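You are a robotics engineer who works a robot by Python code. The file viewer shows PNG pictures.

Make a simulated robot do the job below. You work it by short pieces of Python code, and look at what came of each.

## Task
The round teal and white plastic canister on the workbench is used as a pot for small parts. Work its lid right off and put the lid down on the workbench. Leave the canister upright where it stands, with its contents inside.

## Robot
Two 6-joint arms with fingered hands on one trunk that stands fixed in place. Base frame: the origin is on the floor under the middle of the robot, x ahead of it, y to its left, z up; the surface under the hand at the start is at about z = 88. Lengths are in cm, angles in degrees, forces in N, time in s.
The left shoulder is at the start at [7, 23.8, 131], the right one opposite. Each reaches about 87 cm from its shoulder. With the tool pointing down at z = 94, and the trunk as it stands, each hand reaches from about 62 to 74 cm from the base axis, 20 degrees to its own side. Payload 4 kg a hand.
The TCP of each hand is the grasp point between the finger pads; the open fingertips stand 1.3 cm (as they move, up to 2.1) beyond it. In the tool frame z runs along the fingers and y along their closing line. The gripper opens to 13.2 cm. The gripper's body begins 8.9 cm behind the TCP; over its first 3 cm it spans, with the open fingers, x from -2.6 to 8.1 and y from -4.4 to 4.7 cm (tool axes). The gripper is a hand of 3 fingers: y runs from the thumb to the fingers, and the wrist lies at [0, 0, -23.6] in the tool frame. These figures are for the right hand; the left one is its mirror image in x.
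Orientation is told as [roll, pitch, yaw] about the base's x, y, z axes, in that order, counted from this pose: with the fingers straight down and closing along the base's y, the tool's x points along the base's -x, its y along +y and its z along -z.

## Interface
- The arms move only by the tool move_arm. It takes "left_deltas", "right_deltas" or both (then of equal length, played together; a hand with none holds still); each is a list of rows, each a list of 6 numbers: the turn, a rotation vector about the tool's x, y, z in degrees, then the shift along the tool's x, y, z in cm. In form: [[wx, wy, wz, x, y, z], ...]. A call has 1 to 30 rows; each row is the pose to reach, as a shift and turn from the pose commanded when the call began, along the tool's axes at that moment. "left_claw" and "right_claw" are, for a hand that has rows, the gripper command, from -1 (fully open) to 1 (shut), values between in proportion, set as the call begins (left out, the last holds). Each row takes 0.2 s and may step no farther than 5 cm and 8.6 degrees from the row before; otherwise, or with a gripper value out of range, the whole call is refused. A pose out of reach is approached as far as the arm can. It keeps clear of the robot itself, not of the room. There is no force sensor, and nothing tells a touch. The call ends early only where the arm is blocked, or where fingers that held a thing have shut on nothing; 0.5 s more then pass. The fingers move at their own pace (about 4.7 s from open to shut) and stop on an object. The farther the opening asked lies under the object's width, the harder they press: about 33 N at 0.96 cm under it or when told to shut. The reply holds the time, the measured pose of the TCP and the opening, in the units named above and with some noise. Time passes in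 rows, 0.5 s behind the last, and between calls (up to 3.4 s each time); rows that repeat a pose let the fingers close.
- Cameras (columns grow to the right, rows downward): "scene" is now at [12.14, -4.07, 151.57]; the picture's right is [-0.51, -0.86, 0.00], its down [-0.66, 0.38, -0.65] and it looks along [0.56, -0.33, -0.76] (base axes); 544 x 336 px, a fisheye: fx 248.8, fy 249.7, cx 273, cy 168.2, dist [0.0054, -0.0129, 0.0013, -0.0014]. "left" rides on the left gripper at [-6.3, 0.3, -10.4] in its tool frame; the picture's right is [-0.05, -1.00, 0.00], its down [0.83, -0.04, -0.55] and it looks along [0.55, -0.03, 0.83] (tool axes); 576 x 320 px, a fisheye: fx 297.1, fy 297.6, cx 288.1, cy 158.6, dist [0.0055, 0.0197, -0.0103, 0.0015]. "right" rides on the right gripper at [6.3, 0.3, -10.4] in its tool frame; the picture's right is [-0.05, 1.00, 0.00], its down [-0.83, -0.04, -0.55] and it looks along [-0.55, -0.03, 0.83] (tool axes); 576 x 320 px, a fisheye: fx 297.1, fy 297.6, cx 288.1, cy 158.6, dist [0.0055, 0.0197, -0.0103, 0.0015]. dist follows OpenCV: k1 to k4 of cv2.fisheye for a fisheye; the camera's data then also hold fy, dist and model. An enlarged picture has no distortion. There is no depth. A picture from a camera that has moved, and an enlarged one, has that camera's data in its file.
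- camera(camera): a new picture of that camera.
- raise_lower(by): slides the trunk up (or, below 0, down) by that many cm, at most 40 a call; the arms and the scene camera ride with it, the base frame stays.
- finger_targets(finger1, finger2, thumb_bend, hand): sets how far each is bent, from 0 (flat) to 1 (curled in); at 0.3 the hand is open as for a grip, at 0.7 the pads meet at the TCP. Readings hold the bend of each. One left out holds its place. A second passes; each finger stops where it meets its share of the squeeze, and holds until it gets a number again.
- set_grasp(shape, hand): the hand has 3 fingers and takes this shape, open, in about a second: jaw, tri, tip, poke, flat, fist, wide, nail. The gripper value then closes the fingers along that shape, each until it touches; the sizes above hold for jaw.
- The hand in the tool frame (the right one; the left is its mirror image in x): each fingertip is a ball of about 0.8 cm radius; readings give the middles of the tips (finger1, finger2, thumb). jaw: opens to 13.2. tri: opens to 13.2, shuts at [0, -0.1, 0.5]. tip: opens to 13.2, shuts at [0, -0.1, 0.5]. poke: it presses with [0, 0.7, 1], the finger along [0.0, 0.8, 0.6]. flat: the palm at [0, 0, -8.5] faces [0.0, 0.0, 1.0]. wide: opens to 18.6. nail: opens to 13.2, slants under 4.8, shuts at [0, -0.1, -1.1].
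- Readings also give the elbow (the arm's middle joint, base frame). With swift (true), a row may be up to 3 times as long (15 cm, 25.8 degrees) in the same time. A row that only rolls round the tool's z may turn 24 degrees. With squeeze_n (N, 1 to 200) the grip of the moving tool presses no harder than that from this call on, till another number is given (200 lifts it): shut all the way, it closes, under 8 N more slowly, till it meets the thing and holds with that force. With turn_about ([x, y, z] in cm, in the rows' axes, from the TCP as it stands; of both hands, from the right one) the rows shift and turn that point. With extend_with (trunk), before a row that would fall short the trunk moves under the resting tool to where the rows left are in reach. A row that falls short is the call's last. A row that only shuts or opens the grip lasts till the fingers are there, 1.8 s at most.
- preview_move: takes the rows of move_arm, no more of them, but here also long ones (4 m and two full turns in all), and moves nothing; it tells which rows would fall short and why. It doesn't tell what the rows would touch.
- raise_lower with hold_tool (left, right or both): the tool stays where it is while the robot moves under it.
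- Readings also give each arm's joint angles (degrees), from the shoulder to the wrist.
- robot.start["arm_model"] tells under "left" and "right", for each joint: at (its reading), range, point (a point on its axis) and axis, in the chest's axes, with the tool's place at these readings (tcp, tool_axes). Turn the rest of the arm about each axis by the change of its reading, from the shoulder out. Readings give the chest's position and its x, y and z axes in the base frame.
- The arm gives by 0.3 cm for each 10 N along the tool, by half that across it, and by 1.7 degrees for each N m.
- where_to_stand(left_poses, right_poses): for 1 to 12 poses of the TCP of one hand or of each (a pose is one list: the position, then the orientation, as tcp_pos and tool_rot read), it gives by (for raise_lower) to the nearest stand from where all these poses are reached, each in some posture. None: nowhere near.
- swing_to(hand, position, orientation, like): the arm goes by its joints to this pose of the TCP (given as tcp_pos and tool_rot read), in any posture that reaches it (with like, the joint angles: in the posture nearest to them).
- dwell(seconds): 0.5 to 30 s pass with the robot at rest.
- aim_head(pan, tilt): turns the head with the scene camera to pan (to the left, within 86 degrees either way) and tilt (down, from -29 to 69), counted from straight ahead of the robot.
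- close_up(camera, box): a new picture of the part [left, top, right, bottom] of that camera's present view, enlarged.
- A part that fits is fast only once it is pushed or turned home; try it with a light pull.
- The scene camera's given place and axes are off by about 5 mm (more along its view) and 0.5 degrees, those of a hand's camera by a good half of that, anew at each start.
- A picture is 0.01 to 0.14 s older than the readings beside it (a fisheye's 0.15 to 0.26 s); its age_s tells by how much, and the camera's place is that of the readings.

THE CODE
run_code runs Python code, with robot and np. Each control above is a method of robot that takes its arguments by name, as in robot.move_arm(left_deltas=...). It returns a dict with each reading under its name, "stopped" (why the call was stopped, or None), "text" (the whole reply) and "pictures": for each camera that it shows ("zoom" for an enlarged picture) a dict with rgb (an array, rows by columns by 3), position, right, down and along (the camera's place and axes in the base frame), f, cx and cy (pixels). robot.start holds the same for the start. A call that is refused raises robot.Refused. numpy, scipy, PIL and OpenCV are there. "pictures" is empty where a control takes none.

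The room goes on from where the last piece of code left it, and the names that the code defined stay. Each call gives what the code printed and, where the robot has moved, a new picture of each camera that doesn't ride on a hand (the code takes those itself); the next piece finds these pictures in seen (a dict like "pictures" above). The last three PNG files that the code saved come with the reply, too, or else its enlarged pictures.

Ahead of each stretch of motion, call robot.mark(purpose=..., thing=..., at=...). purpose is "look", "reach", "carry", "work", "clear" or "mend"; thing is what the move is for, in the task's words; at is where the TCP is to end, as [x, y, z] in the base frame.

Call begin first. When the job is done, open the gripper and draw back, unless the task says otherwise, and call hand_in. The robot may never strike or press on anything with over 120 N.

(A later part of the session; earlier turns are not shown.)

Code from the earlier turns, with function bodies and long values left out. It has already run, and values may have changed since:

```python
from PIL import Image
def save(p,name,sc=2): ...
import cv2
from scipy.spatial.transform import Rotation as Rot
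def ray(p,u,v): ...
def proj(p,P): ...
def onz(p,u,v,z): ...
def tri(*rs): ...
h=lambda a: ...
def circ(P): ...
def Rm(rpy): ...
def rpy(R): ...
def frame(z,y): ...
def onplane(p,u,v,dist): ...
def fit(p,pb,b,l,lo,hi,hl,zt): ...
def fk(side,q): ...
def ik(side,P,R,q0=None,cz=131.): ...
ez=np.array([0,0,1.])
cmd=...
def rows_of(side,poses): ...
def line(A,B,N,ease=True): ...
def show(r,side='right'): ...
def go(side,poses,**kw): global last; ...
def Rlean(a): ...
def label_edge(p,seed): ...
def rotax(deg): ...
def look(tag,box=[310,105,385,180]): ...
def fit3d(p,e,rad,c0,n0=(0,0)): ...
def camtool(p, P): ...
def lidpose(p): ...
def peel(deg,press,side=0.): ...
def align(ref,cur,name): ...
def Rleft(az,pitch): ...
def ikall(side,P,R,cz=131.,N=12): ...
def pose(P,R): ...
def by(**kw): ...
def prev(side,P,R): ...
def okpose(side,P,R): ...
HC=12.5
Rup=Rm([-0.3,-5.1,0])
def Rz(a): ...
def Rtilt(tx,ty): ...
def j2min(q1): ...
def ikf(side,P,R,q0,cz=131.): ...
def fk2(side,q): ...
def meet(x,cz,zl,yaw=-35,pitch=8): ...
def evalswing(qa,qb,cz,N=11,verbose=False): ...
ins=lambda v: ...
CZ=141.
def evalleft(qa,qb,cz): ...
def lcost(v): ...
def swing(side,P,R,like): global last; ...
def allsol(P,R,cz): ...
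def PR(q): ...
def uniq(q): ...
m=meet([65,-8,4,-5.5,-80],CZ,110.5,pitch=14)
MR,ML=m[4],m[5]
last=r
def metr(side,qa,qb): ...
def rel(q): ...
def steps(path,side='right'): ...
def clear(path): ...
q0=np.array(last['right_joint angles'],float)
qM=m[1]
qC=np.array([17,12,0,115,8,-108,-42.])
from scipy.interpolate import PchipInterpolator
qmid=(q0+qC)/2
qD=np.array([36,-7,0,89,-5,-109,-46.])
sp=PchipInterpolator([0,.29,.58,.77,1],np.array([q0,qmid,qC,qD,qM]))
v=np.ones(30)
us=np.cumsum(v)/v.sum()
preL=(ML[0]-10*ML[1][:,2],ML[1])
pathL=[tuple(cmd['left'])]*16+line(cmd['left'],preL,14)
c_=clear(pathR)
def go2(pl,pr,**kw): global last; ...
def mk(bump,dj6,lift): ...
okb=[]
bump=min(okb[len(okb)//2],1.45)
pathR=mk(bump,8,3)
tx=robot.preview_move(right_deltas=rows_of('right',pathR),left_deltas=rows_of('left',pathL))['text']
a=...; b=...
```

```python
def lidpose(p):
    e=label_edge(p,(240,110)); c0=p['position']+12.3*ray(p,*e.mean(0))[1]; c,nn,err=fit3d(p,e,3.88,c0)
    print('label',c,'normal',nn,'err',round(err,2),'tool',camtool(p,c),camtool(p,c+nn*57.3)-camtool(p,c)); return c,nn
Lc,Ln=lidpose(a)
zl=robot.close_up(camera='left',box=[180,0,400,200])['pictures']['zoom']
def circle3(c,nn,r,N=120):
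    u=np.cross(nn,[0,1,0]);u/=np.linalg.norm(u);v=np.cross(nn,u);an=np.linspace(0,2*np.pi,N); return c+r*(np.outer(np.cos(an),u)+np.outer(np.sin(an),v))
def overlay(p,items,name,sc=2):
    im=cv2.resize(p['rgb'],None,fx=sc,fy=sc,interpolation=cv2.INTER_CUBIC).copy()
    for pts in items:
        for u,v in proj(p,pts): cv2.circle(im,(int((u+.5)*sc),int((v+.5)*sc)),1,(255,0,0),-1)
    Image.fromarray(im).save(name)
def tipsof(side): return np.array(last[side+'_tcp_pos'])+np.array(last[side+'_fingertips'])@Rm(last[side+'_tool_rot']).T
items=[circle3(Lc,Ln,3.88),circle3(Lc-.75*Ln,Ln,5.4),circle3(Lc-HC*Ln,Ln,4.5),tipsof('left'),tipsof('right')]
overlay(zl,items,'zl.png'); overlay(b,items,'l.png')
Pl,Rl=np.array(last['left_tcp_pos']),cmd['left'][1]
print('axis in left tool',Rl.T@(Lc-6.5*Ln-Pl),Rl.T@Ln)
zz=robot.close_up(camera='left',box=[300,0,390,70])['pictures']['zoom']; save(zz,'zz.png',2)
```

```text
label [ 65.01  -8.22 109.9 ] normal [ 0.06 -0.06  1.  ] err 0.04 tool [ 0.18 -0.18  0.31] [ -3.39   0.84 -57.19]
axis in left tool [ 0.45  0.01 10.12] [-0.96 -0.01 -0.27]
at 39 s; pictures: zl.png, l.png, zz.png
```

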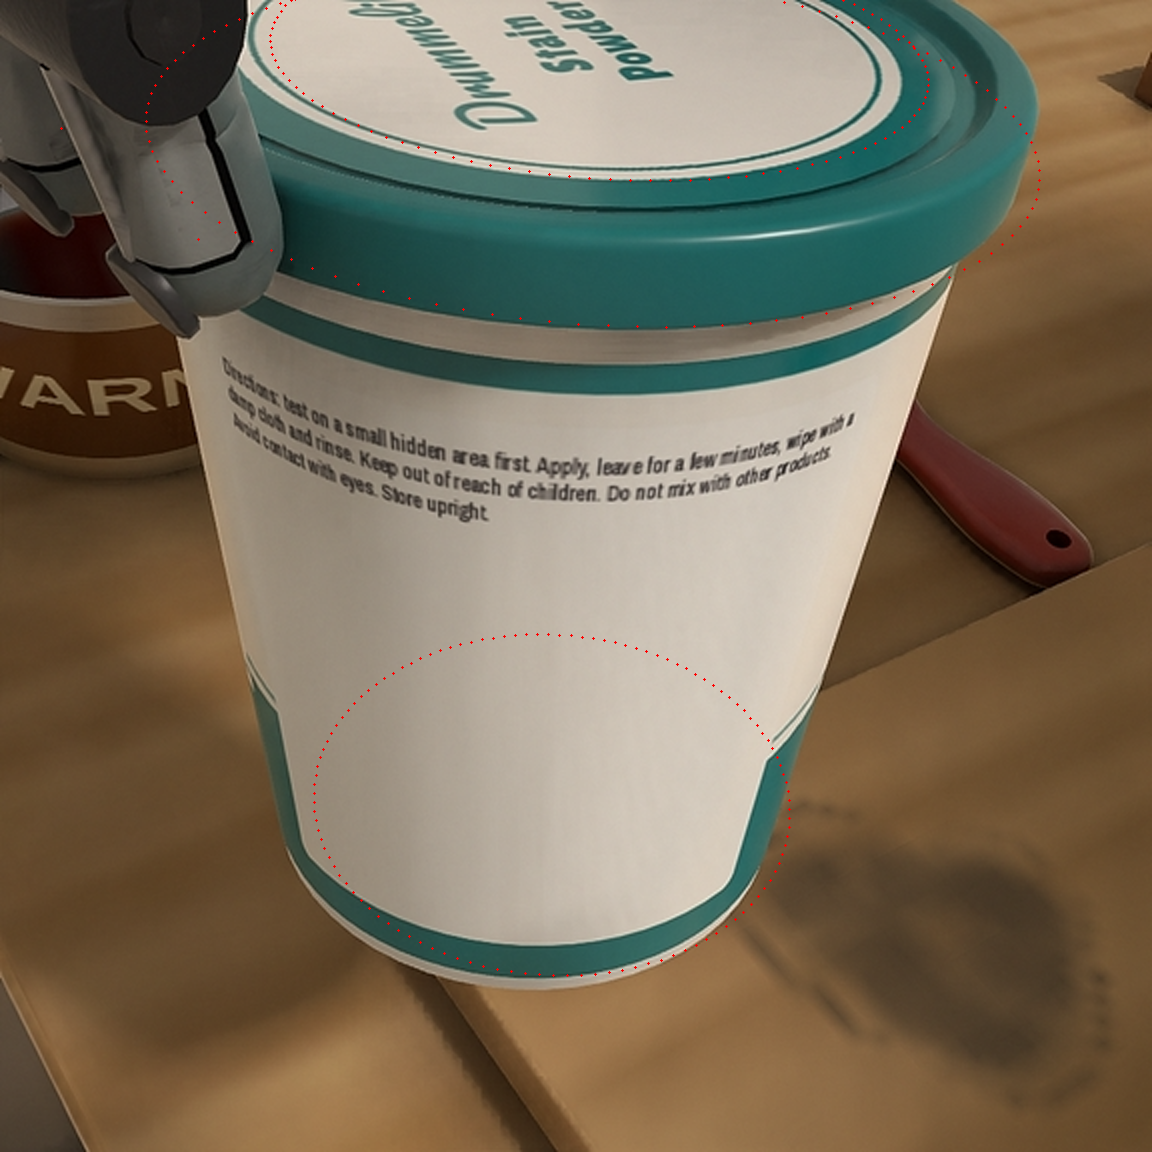

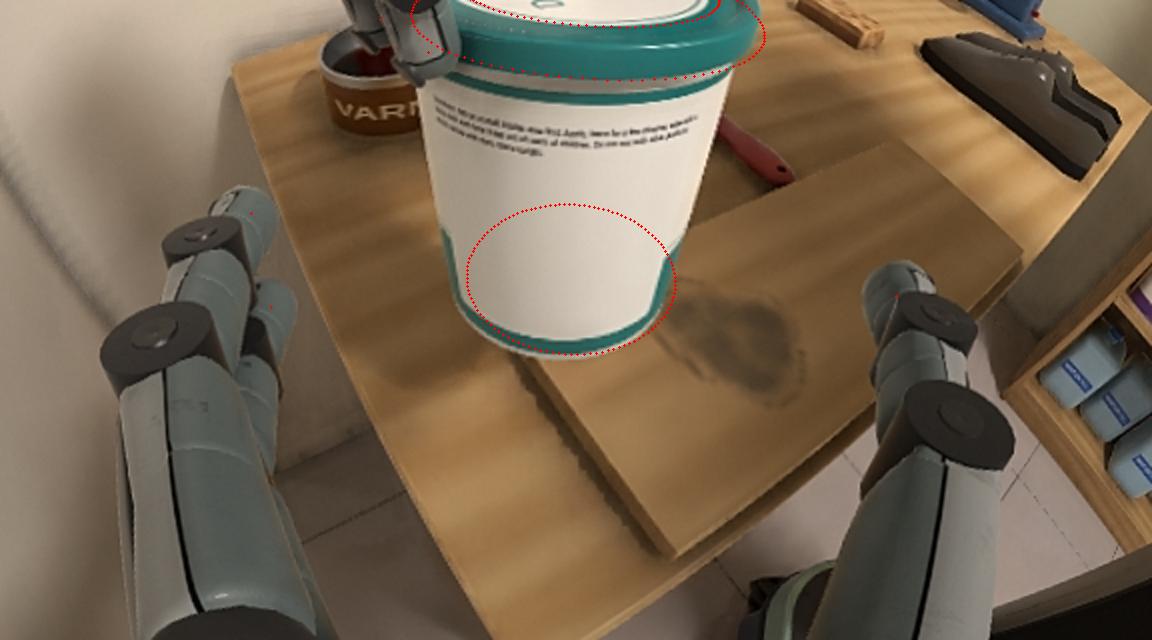

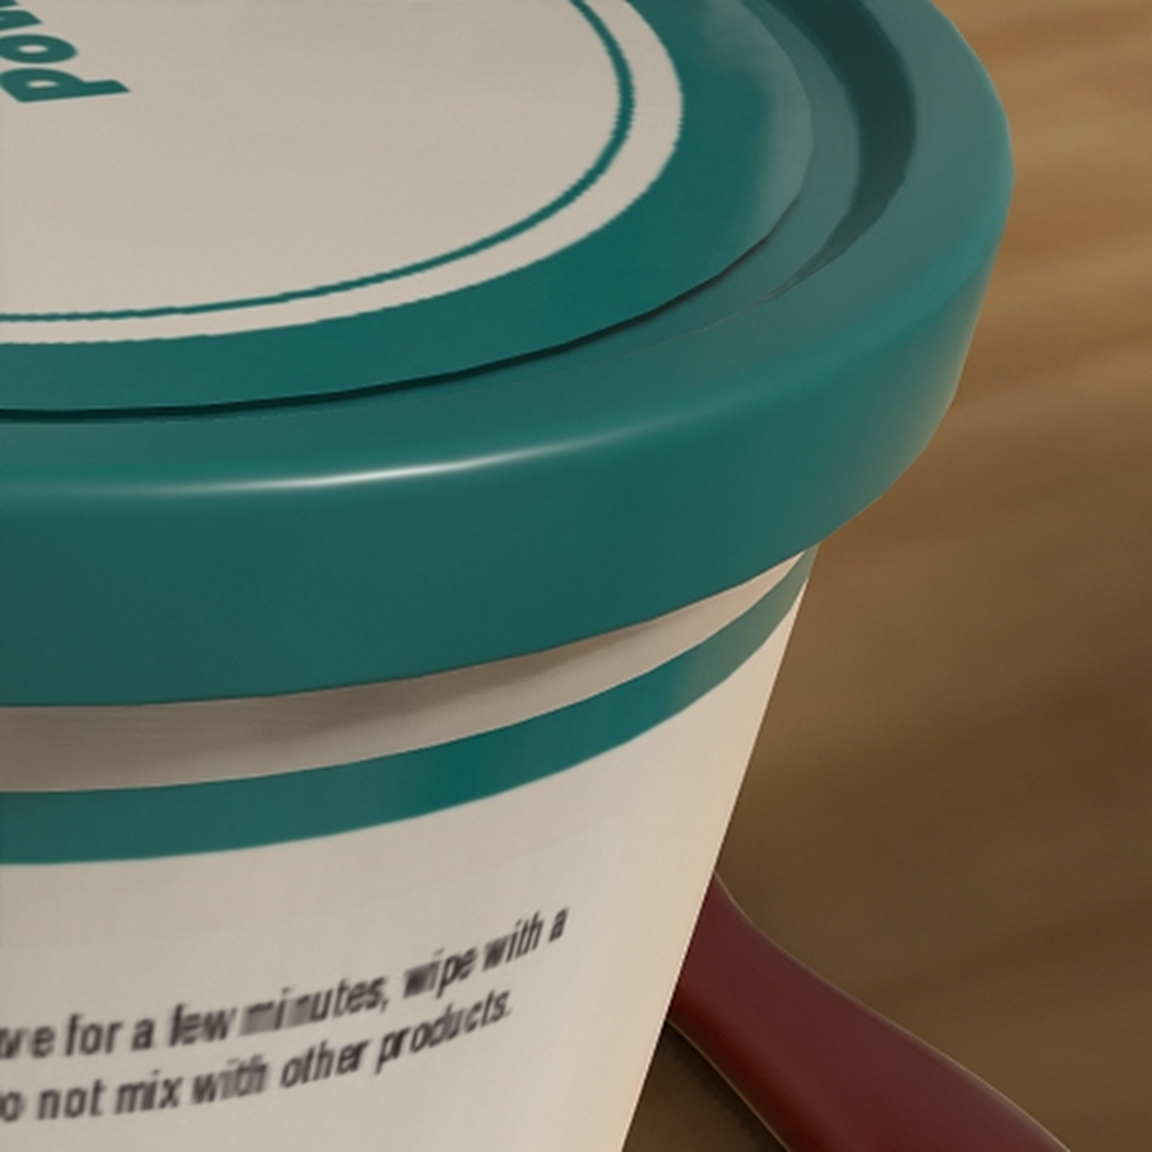

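```python
Rl=cmd['left'][1].copy(); PLg=cmd['left'][0]+Rl@np.array([1.6,0.3,10.7])
path=line(cmd['left'],(PLg,Rl),7)
tx=robot.preview_move(left_deltas=rows_of('left',path))['text']; print(tx, ikf('left',PLg,Rl,last['left_joint angles'],CZ))
if 'every row' in tx:
    robot.mark(purpose='reach',thing='teal and white canister',at=[float(v) for v in PLg])
    r=go('left',path,left_claw=-0.82)
    if not r['stopped']:
        r=go('left',[(PLg,Rl)],left_claw=1); show(r)
def look3(box=[165,135,240,210]):
    a=robot.camera(camera='right')['pictures']['right']; save(a,'r.png',2)
    b=robot.camera(camera='left')['pictures']['left']; save(b,'l.png',2)
    c=robot.close_up(camera='scene',box=box)['pictures']['zoom']; save(c,'s.png',2)
    return a,b,c
a,b,c=look3(); Lc,Ln=lidpose(a); m_l=b; m_s=c
```

```text
every row is in reach
left fingertips at the last pose, as now bent (base frame): [[72.3, -7.5, 102.7], [72.1, -6.7, 100.4], [57.5, -9.6, 102.4]] (array([ 46.51,  -9.16,   0.  ,  27.52,  67.51, -68.69,  -6.09]), 0.0007849112667236046)
t 41.1 stopped None {'tcp_pos': [64.74, -7.92, 102.19], 'tool_rot': [-8.6, -69.8, -71.7], 'width': 11.88, 'shape': 'jaw', 'bend': [0.34, 0.34, 0.34], 'fingertips': [[-1.1, 6.74, 0.45], [1.25, 6.77, 0.57], [-0.01, -6.92, 0.39]], 'joint angles': [43.1, -9.4, 0.0, 34.5, 65.8, -70.0, -3.0], 'elbow': [30.94, 18.43, 119.89]} chest [0.65, -0.07, 140.75]
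cmd [ 64.85  -7.91 102.12] [ -8.6  -69.67 -71.77]
t 43.5 stopped None {'tcp_pos': [64.72, -7.89, 102.19], 'tool_rot': [-8.4, -69.8, -71.8], 'width': 8.75, 'shape': 'jaw', 'bend': [0.42, 0.42, 0.45], 'fingertips': [[-1.23, 5.47, 0.61], [1.15, 5.29, 0.46], [-0.09, -5.06, 0.42]], 'joint angles': [42.8, -9.4, 0.0, 34.9, 65.7, -70.0, -2.8], 'elbow': [30.93, 18.5, 119.82]} chest [0.65, -0.07, 140.75]
cmd [ 64.85  -7.91 102.12] [ -8.6  -69.67 -71.77]
t 43.5 stopped None {'tcp_pos': [65.44, -8.1, 110.2], 'tool_rot': [1.8, 1.7, -35.0], 'width': 9.93, 'shape': 'jaw', 'bend': [0.4, 0.4, 0.4], 'fingertips': [[1.23, 5.84, 0.65], [-1.22, 5.68, 0.51], [0.01, -6.26, 0.37]], 'joint angles': [57.8, -15.5, 0.0, 49.5, -6.1, -107.8, -43.7], 'elbow': [34.59, -15.1, 126.91]} chest [0.65, -0.07, 140.75]
label [ 65.03  -8.23 109.91] normal [ 0.07 -0.07  1.  ] err 0.03 tool [ 0.18 -0.17  0.3 ] [ -3.92   0.65 -57.16]
at 44 s; pictures: scene, r.png, l.png, s.png
```

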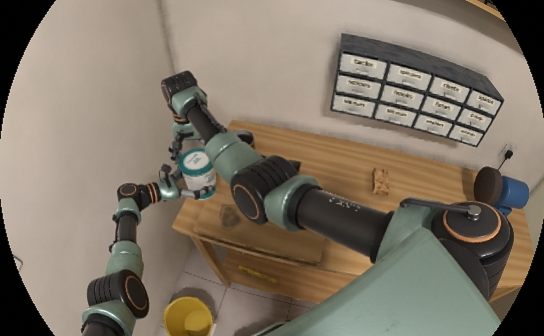

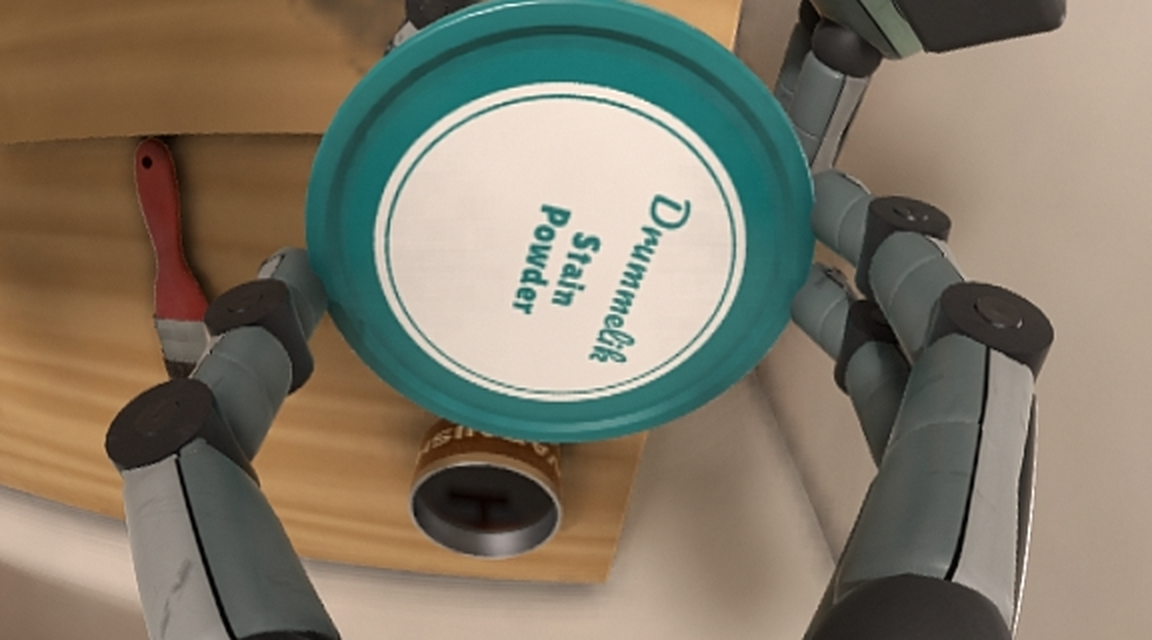

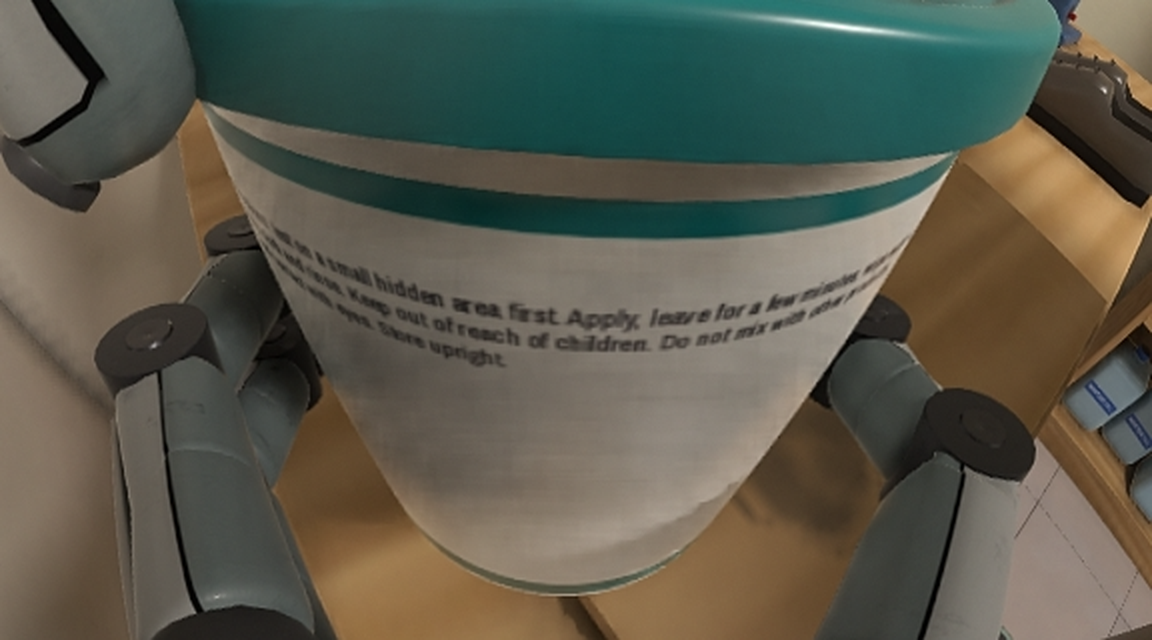

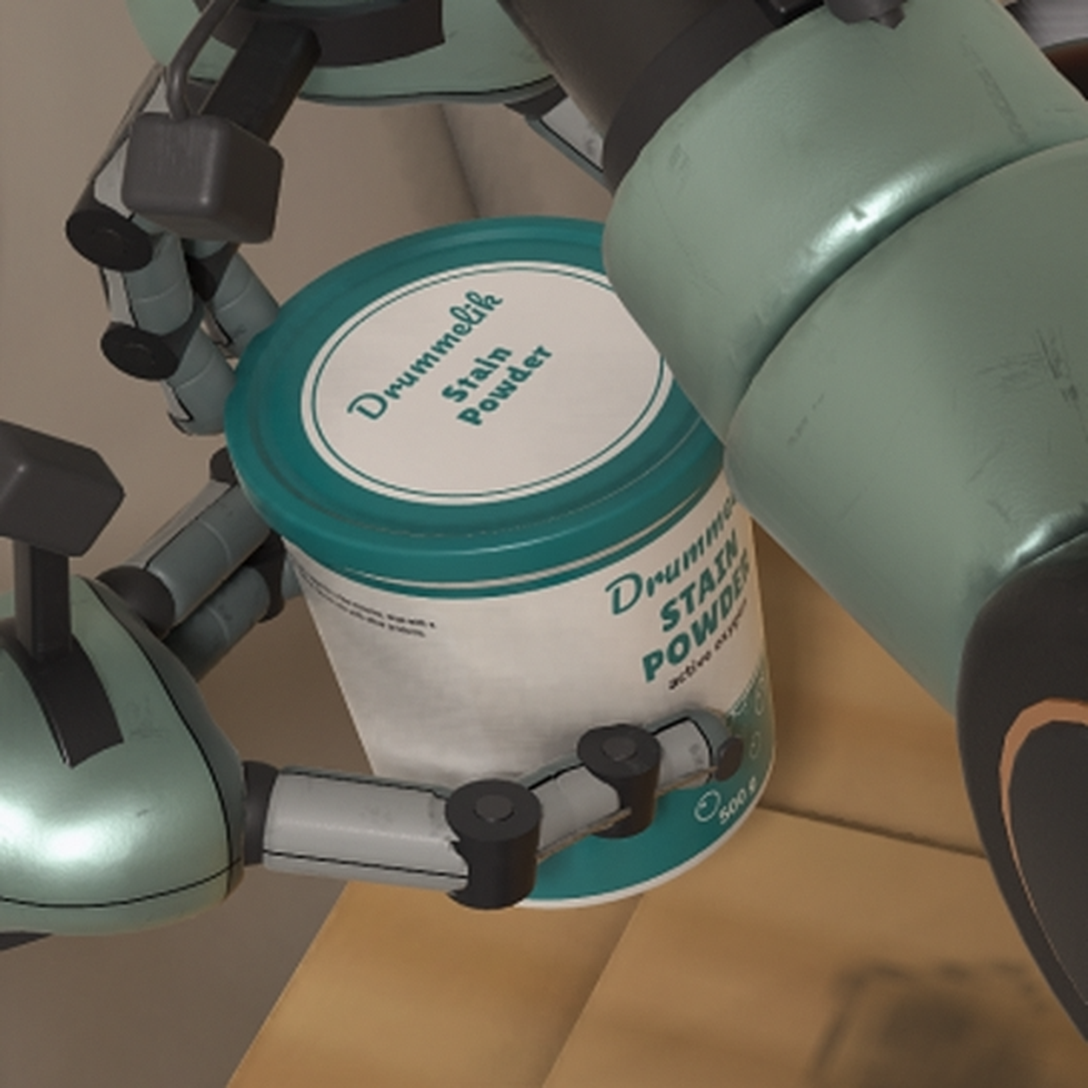

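```python
Pp,Rp=cmd['right'][0].copy(),cmd['right'][1].copy(); up=Ln.copy(); Lc0=Lc.copy()
yy=Rp[:,1]-up*(Rp[:,1]@up); yy/=np.linalg.norm(yy); axp=np.cross(yy,up)   # + lifts the fingers' side
def pull(d,deg=0.): return (Pp+up*d,Rot.from_rotvec(axp*np.radians(deg)).as_matrix()@Rp)
path=[pull(.2,.3),pull(.5,.8),pull(.8,1.3),pull(1.1,1.8),pull(1.4,2.2),pull(1.65,2.5),pull(1.8,2.5)]
print(robot.preview_move(right_deltas=rows_of('right',path+[pull(4,2.5)]))['text'])
robot.mark(purpose='work',thing='lid of the teal and white canister',at=[float(v) for v in path[-1][0]])
r=go('right',path); show(r,'left')
a,b,c=look3(); Lc,Ln=lidpose(a)
```

```text
every row is in reach
right fingertips at the last pose, as now bent (base frame): [[68.1, -2.9, 114.0], [70.0, -4.4, 114.0], [62.1, -13.5, 113.3]]
t 45.3 stopped None {'tcp_pos': [65.65, -8.4, 112.18], 'tool_rot': [3.8, 2.0, -34.9], 'width': 9.93, 'shape': 'jaw', 'bend': [0.4, 0.4, 0.4], 'fingertips': [[1.23, 5.84, 0.65], [-1.19, 5.87, 0.49], [-0.05, -6.25, 0.36]], 'joint angles': [57.9, -14.9, 0.0, 53.1, -4.2, -110.1, -43.9], 'elbow': [34.66, -15.2, 127.12]} chest [0.64, -0.07, 140.75]
cmd [ 65.28  -8.13 112.04] [  4.13   1.64 -35.11]
t 45.3 stopped None {'tcp_pos': [64.69, -7.89, 102.18], 'tool_rot': [-8.6, -69.7, -71.7], 'width': 8.71, 'shape': 'jaw', 'bend': [0.42, 0.42, 0.45], 'fingertips': [[-1.23, 5.33, 0.51], [1.15, 5.29, 0.46], [-0.09, -5.06, 0.42]], 'joint angles': [42.9, -9.4, 0.0, 34.8, 65.8, -70.1, -2.8], 'elbow': [30.93, 18.5, 119.82]} chest [0.64, -0.07, 140.75]
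label [ 65.18  -8.44 111.79] normal [ 0.06 -0.11  0.99] err 0.03 tool [ 0.17 -0.11  0.26] [ -4.98   0.55 -57.08]
at 45 s; pictures: scene, r.png, l.png, s.png
```

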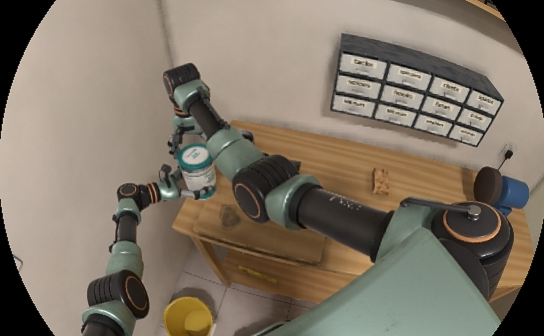

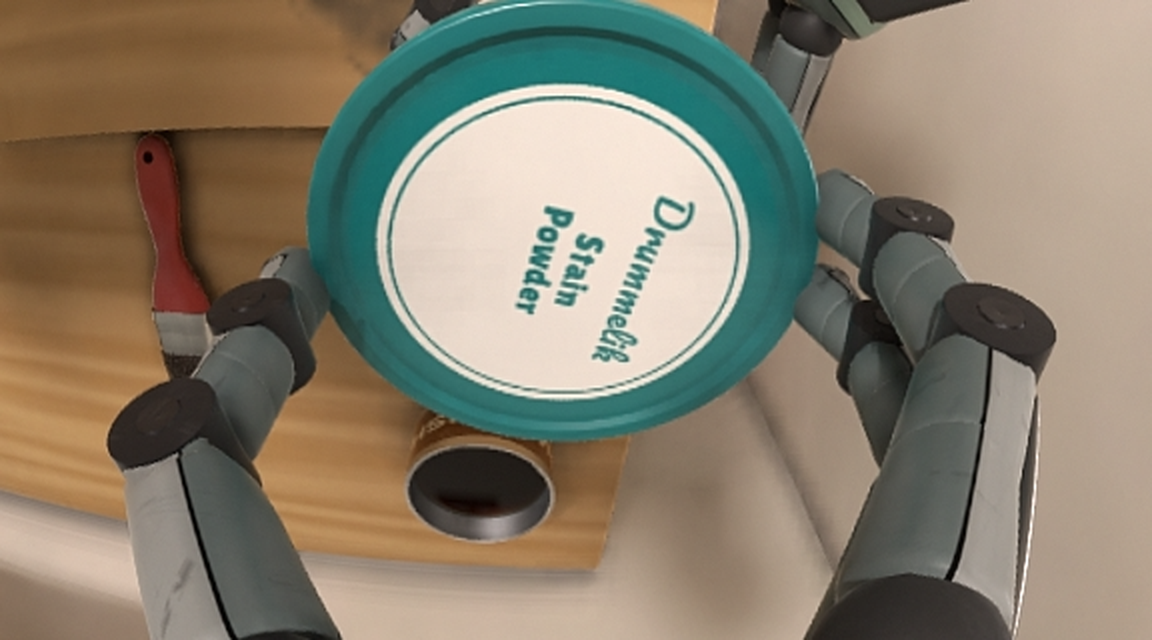

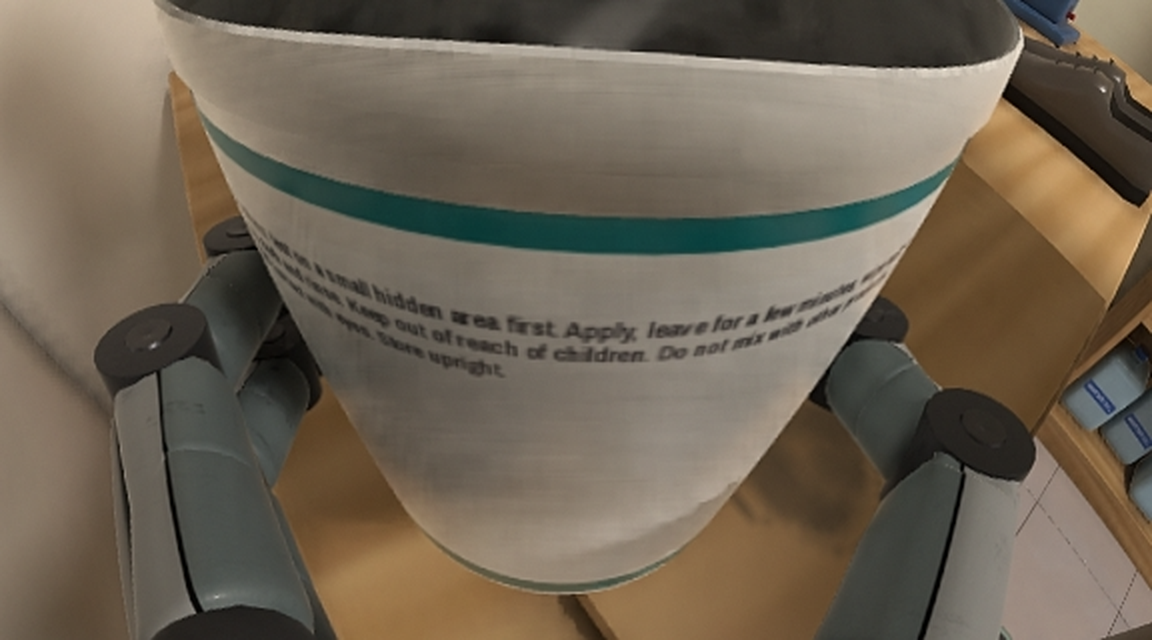

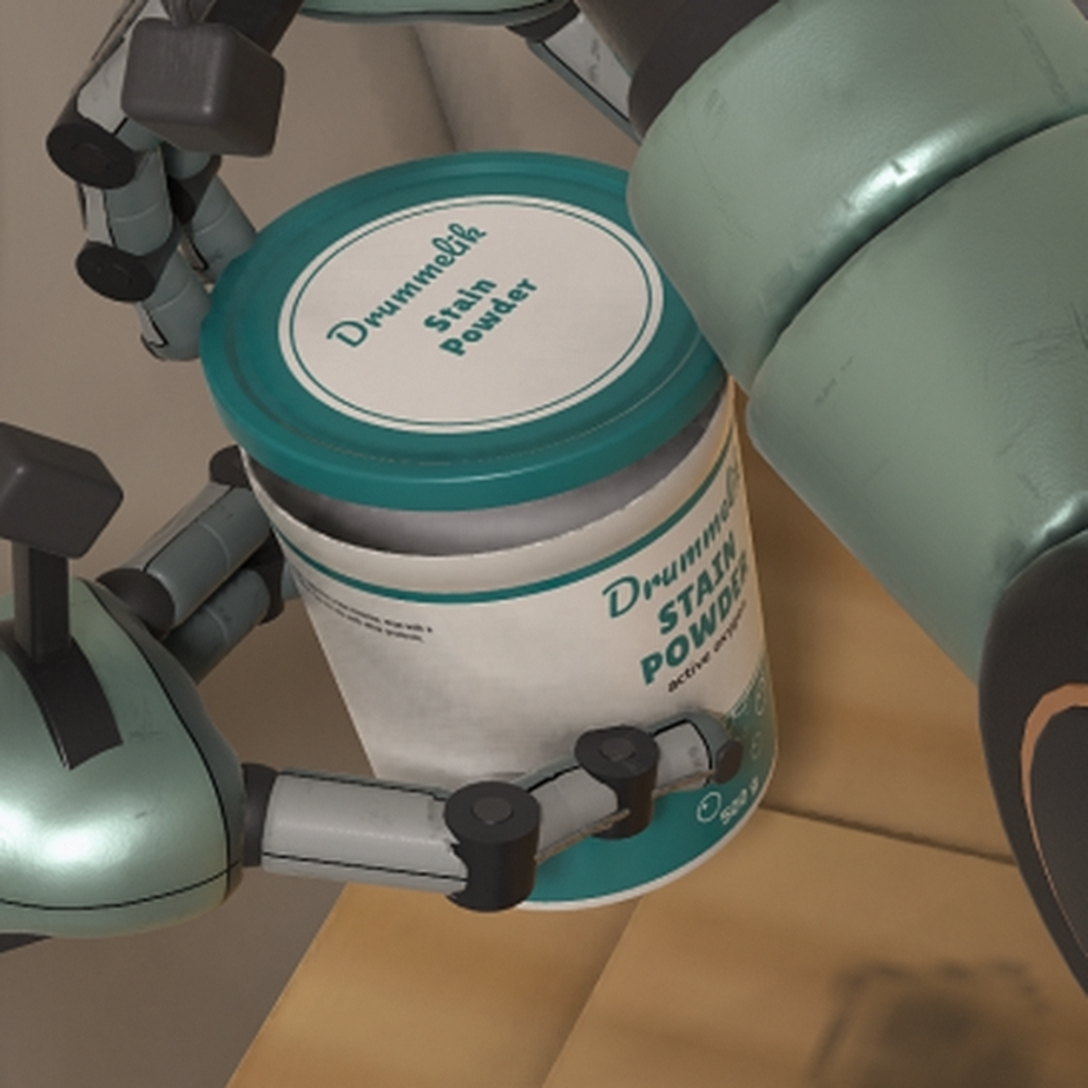

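```python
for nm,(u,v),z in [('brush hole',(147,157),89),('brush ferrule',(205,315),88.5),('board edge',(200,130),89.3),('board edge',(320,128),89.3),('tin rim near',(480,445),94),('tin rim far',(482,540),94),('bench corner',(598,570),88)]:
    print(nm,onz(a,h(u),h(v),z))
print('hole',tri(ray(a,h(147),h(157)),ray(p0_right,h(681),h(246))),'corner',tri(ray(a,h(598),h(570)),ray(p0_right,h(627),h(588))))
def spline(keys,ts,N,side='right'):
    from scipy.interpolate import CubicSpline
    keys=[tuple(cmd[side])]+keys; Rb=keys[0][1]
    X=np.array([np.r_[P,cv2.Rodrigues(Rb.T@R)[0].ravel()] for P,R in keys]); sp=PchipInterpolator([0]+ts,X)
    v=np.ones(N);v[:2]=[.4,.75];v[-3:]=[.8,.55,.3]; us=np.cumsum(v)/v.sum()*ts[-1]
    return [(sp(u)[:3],Rb@cv2.Rodrigues(sp(u)[3:])[0]) for u in us]
def joints(path,side='right',every=1):
    q=np.array(last[side+'_joint angles'],float)
    for i,(P,R) in enumerate(path):
        q,e=ikf(side,P,R,q,CZ)
        if i%every==0 or i==len(path)-1: print(P.round(1),q.round(0),round(e,2))
Rd=Rz(-40)@Rup; Pd=np.array([64.,-27.3,89.6])
path=spline([(np.array([65.6,-10.5,113.3]),Rtilt(3,-5.5)@Rz(-35.5)@Rup),(np.array([66,-21.5,112.]),Rtilt(0,-2)@Rz(-38)@Rup),(np.array([65,-26.6,103.]),Rd),(Pd+[0,0,3],Rd),(Pd,Rd)],[1.5,5,8.3,12,14],16)
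joints(path); print(steps(path).max(0)); print(robot.preview_move(right_deltas=rows_of('right',path))['text'])
overlay(a,[circle3(np.array([64.,-27.3,88.]),ez,5.4)],'o.png')
```

```text
brush hole [ 50.46 -30.35  89.  ]
brush ferrule [ 60.65 -37.45  88.5 ]
board edge [ 52.49 -25.76  89.3 ]
board edge [ 58.23 -19.86  89.3 ]
tin rim near [ 79.32 -25.89  94.  ]
tin rim far [ 86.93 -33.11  94.  ]
bench corner [103.95 -33.78  88.  ]
hole (array([ 50.54, -30.16,  89.26]), [0.0, 0.0]) corner (array([104.54, -34.2 ,  87.17]), [0.29, 0.29])
[ 65.4  -8.6 112.5] [  58.  -15.    0.   52.   -4. -110.  -44.] 0.0
[ 65.5  -9.9 113.2] [  59.  -14.    0.   52.   -5. -111.  -45.] 0.0
[ 65.7 -12.3 113.2] [  58.  -12.    0.   55.   -5. -112.  -46.] 0.0
[ 65.9 -15.8 113. ] [  56.   -9.    0.   58.   -5. -112.  -48.] 0.0
[ 66.  -19.4 112.5] [  55.   -5.    0.   61.   -4. -112.  -50.] 0.0
[ 66.  -22.  111.8] [  54.   -3.    0.   62.   -4. -111.  -51.] 0.0
[ 65.8 -24.  109.6] [  52.   -1.    0.   62.   -3. -109.  -52.] 0.0
[ 65.4 -25.7 106.3] [  49.    1.    0.   61.   -3. -106.  -52.] 0.0
[ 65.  -26.6 103.1] [  46.    2.    0.   59.   -2. -102.  -52.] 0.0
[ 64.7 -26.9 100.1] [ 44.   2.   0.  57.  -2. -98. -52.] 0.0
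[ 64.3 -27.1  97. ] [ 43.   2.   0.  54.  -2. -93. -52.] 0.0
[ 64.1 -27.3  94.1] [ 43.   2.   0.  49.  -2. -88. -51.] 0.0
[ 64.  -27.3  92. ] [ 43.   2.   0.  45.  -2. -84. -51.] 0.0
[ 64.  -27.3  90.7] [ 44.   2.   0.  41.  -2. -81. -51.] 0.0
[ 64.  -27.3  89.9] [ 44.   2.   0.  39.  -2. -79. -51.] 0.0
[ 64.  -27.3  89.6] [ 44.   2.   0.  38.  -2. -78. -51.] 0.0
[3.71 1.71]
every row is in reach
right fingertips at the last pose, as now bent (base frame): [[67.1, -22.2, 88.8], [69.0, -23.8, 89.1], [60.3, -32.2, 89.1]]
at 45 s; pictures: scene, o.png
```

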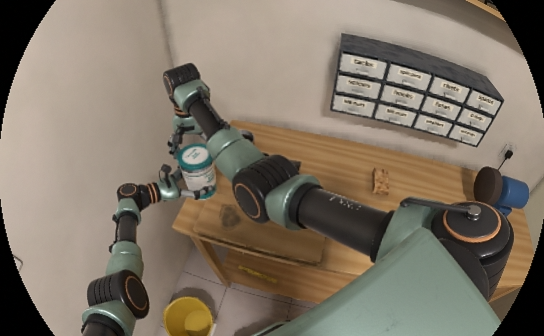

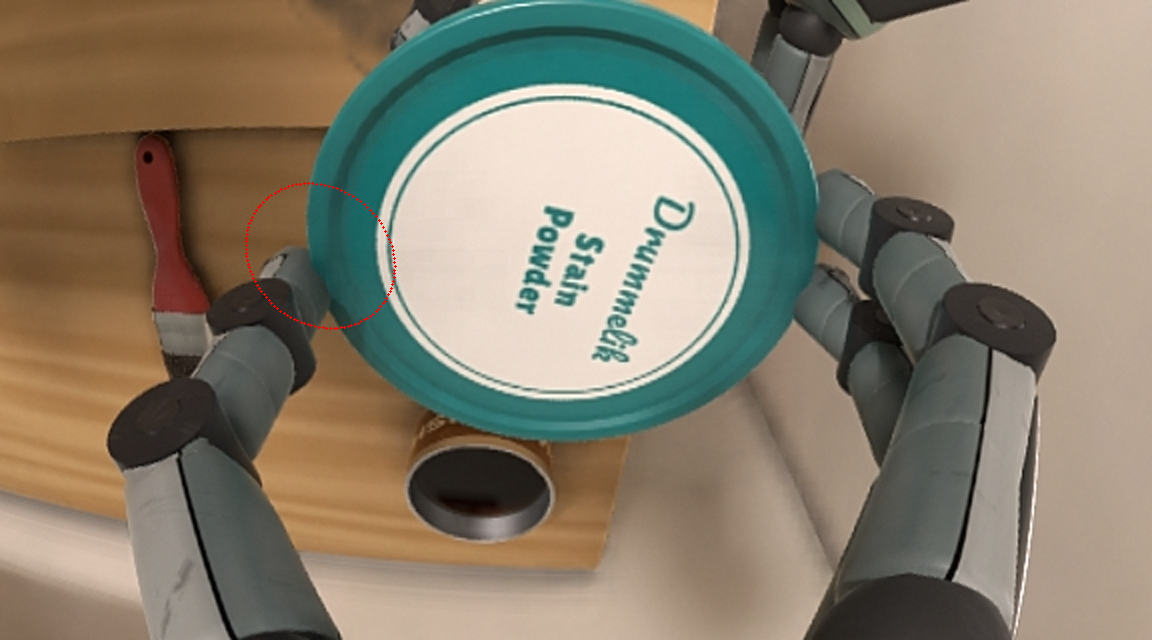

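```python
Pd=np.array([64.8,-26.5,89.55])
path=spline([(np.array([65.6,-10.5,113.3]),Rtilt(3,-5.5)@Rz(-35.5)@Rup),(np.array([66,-21.8,112.3]),Rtilt(0,-2)@Rz(-38)@Rup),(np.array([65.3,-26.2,103.]),Rd),(Pd+[0,0,3],Rd),(Pd,Rd)],[1.5,5,8.3,12,14],16)
tx=robot.preview_move(right_deltas=rows_of('right',path))['text']; print(tx)
if 'every row' in tx:
    robot.mark(purpose='carry',thing='lid of the teal and white canister',at=[float(v) for v in Pd])
    r=go('right',path); show(r,'left')
    a,b,c=look3([175,125,275,210]); Lc,Ln=lidpose(a)
```

```text
every row is in reach
right fingertips at the last pose, as now bent (base frame): [[67.9, -21.4, 88.7], [69.8, -23.0, 89.0], [61.1, -31.4, 89.1]]
t 48.8 stopped None {'tcp_pos': [65.14, -26.64, 89.64], 'tool_rot': [-0.3, -4.9, -39.9], 'width': 9.93, 'shape': 'jaw', 'bend': [0.4, 0.4, 0.4], 'fingertips': [[1.23, 5.84, 0.65], [-1.19, 5.87, 0.49], [-0.05, -6.25, 0.36]], 'joint angles': [47.3, 1.4, 0.0, 33.5, -2.4, -76.8, -50.6], 'elbow': [32.48, -24.72, 121.63]} chest [0.57, 0.03, 140.92]
cmd [ 64.8  -26.5   89.55] [ -0.3  -5.1 -40. ]
t 48.8 stopped None {'tcp_pos': [64.54, -7.92, 102.1], 'tool_rot': [-8.6, -69.7, -71.7], 'width': 8.71, 'shape': 'jaw', 'bend': [0.42, 0.42, 0.45], 'fingertips': [[-1.23, 5.33, 0.51], [1.15, 5.29, 0.46], [-0.09, -5.06, 0.42]], 'joint angles': [42.9, -9.4, 0.0, 34.8, 65.8, -70.1, -2.8], 'elbow': [30.93, 18.5, 119.82]} chest [0.57, 0.03, 140.92]
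label [ 64.89 -26.92  89.29] normal [0.01 0.01 1.  ] err 0.03 tool [ 0.15 -0.1   0.32] [ -5.12   0.67 -57.07]
at 49 s; pictures: scene, r.png, l.png, s.png
```

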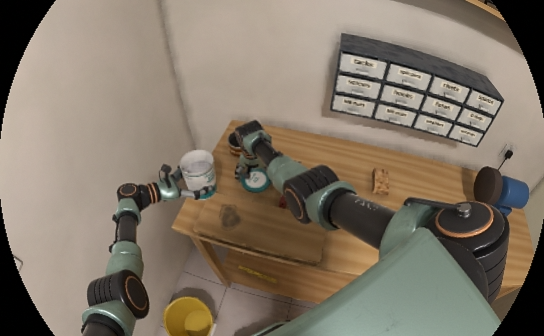

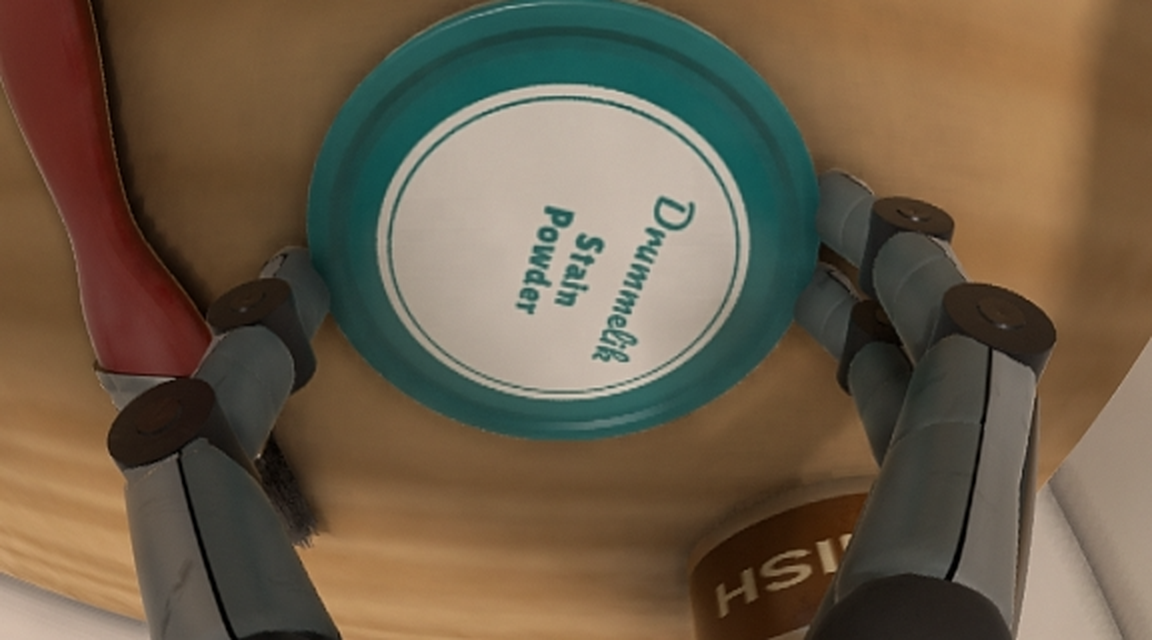

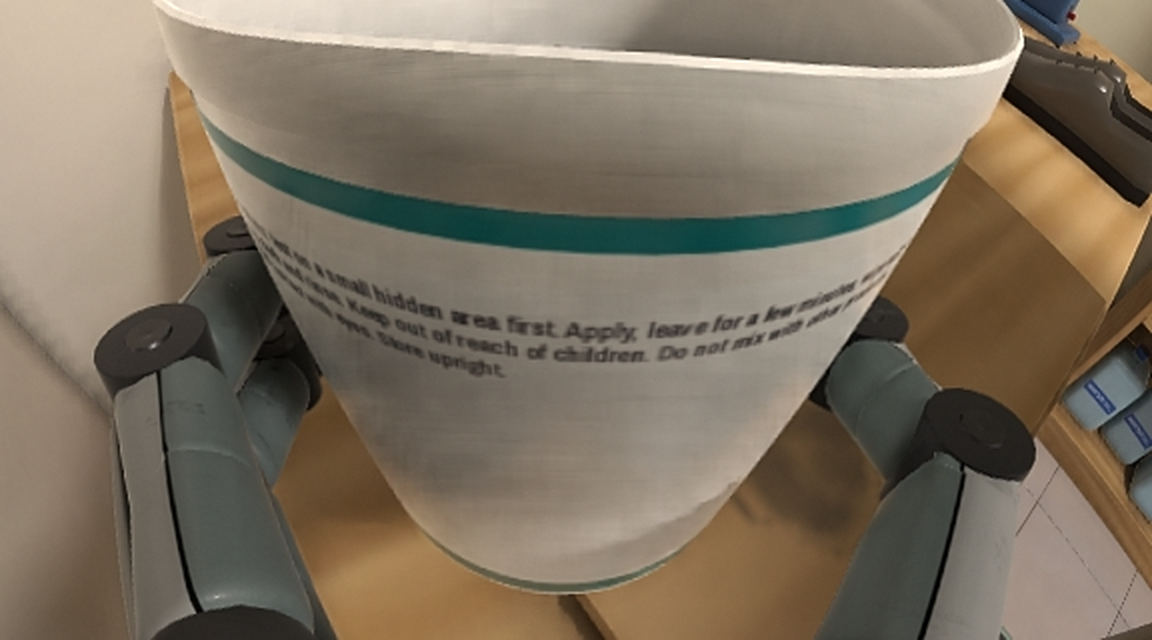

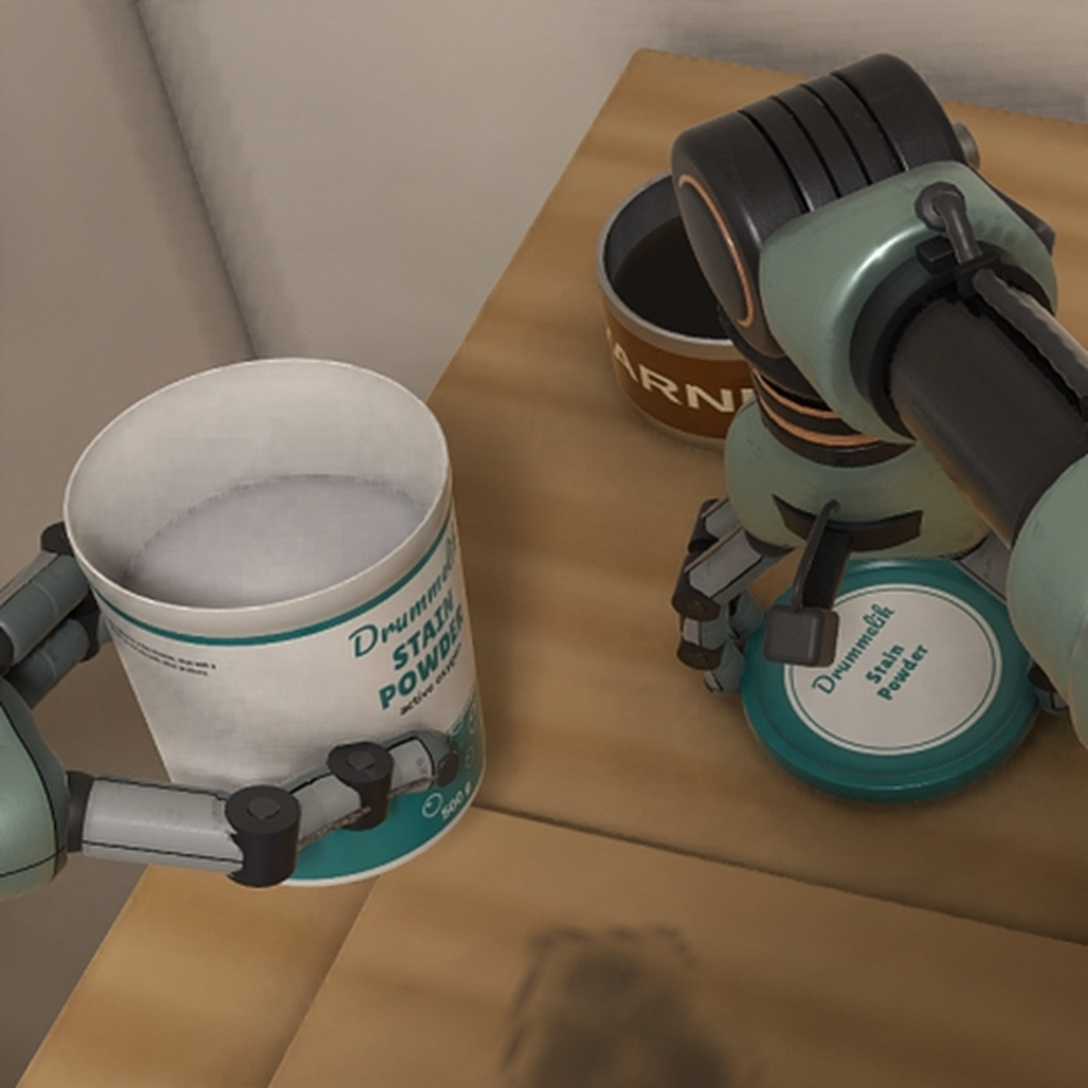

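```python
robot.mark(purpose='clear',thing='lid of the teal and white canister',at=[float(v) for v in Pd])
r=go('right',[(Pd,Rd)],right_claw=-0.92)
a=robot.camera(camera='right')['pictures']['right']; Lc,Ln=lidpose(a)
Pq=Pp-1.4*up+np.array([-0.2,0.1,0])
path=spline([(Pd+[0,0,3],Rd),(np.array([65.3,-26.2,103.]),Rd),(np.array([66,-22,112.6]),Rtilt(0,-2)@Rz(-38)@Rup),(np.array([65.6,-10.2,113.5]),Rtilt(3,-5.5)@Rz(-35.5)@Rup),(Pq+2.8*up,Rp),(Pq,Rp)],[1.5,5,8.3,12,13.5,15.5],18)
tx=robot.preview_move(right_deltas=rows_of('right',path))['text']; print(tx,steps(path).max(0))
tp=np.array(r['right_fingertips']); dm=99
pp=[tuple(cmd['right'])]+path
for A,B in zip(pp,pp[1:]):
    for P,R in line(A,B,6,False):
        W=P+tp@R.T-Lc0; hh=W@up; rr=np.linalg.norm(W-np.outer(hh,up),axis=1); dm=min(dm,(np.hypot(np.maximum(hh,0),rr-5.1)-.85).min())
print('least fingertip clearance',dm)
if 'every row' in tx and r['right_width']>11.8 and Lc[2]<89.3 and dm>0.6:
    robot.mark(purpose='reach',thing='teal and white canister',at=[float(v) for v in Pq])
    r=go('right',path); show(r,'left')
a,b,c=look3()
```

```text
t 50.9 stopped None {'tcp_pos': [65.14, -26.77, 89.52], 'tool_rot': [-0.4, -4.9, -39.9], 'width': 12.65, 'shape': 'jaw', 'bend': [0.31, 0.32, 0.32], 'fingertips': [[1.15, 7.18, 0.48], [-1.18, 7.12, 0.51], [0.01, -7.31, 0.41]], 'joint angles': [47.3, 1.4, 0.0, 33.3, -2.5, -76.7, -50.6], 'elbow': [32.93, -24.6, 121.56]} chest [0.58, 0.02, 140.92]
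cmd [ 64.8  -26.5   89.55] [ -0.3  -5.1 -40. ]
label [ 64.79 -26.79  88.86] normal [0.   0.01 1.  ] err 0.03 tool [ 0.15 -0.22  0.64] [ -4.81   0.1  -57.1 ]
every row is in reach
right fingertips at the last pose, as now bent (base frame): [[68.3, -1.3, 108.5], [70.2, -2.8, 108.4], [61.0, -13.9, 108.2]] [3.73 1.6 ]
least fingertip clearance 1.1172072686649632
t 55.5 stopped None {'tcp_pos': [65.31, -8.01, 108.94], 'tool_rot': [1.7, 1.8, -34.8], 'width': 12.65, 'shape': 'jaw', 'bend': [0.31, 0.32, 0.32], 'fingertips': [[1.15, 7.18, 0.48], [-1.18, 7.12, 0.51], [0.01, -7.31, 0.41]], 'joint angles': [56.8, -15.6, 0.0, 49.0, -6.3, -106.4, -43.7], 'elbow': [34.5, -15.25, 126.96]} chest [0.6, 0.04, 140.9]
cmd [ 64.86  -7.8  108.85] [  1.64   1.63 -34.94]
t 55.5 stopped None {'tcp_pos': [64.55, -7.87, 102.1], 'tool_rot': [-8.6, -69.7, -71.7], 'width': 8.71, 'shape': 'jaw', 'bend': [0.42, 0.42, 0.45], 'fingertips': [[-1.23, 5.33, 0.51], [1.15, 5.29, 0.46], [-0.09, -5.06, 0.42]], 'joint angles': [42.9, -9.4, 0.0, 34.8, 65.8, -70.1, -2.8], 'elbow': [30.93, 18.5, 119.82]} chest [0.6, 0.04, 140.9]
at 56 s; pictures: scene, r.png, l.png, s.png
```

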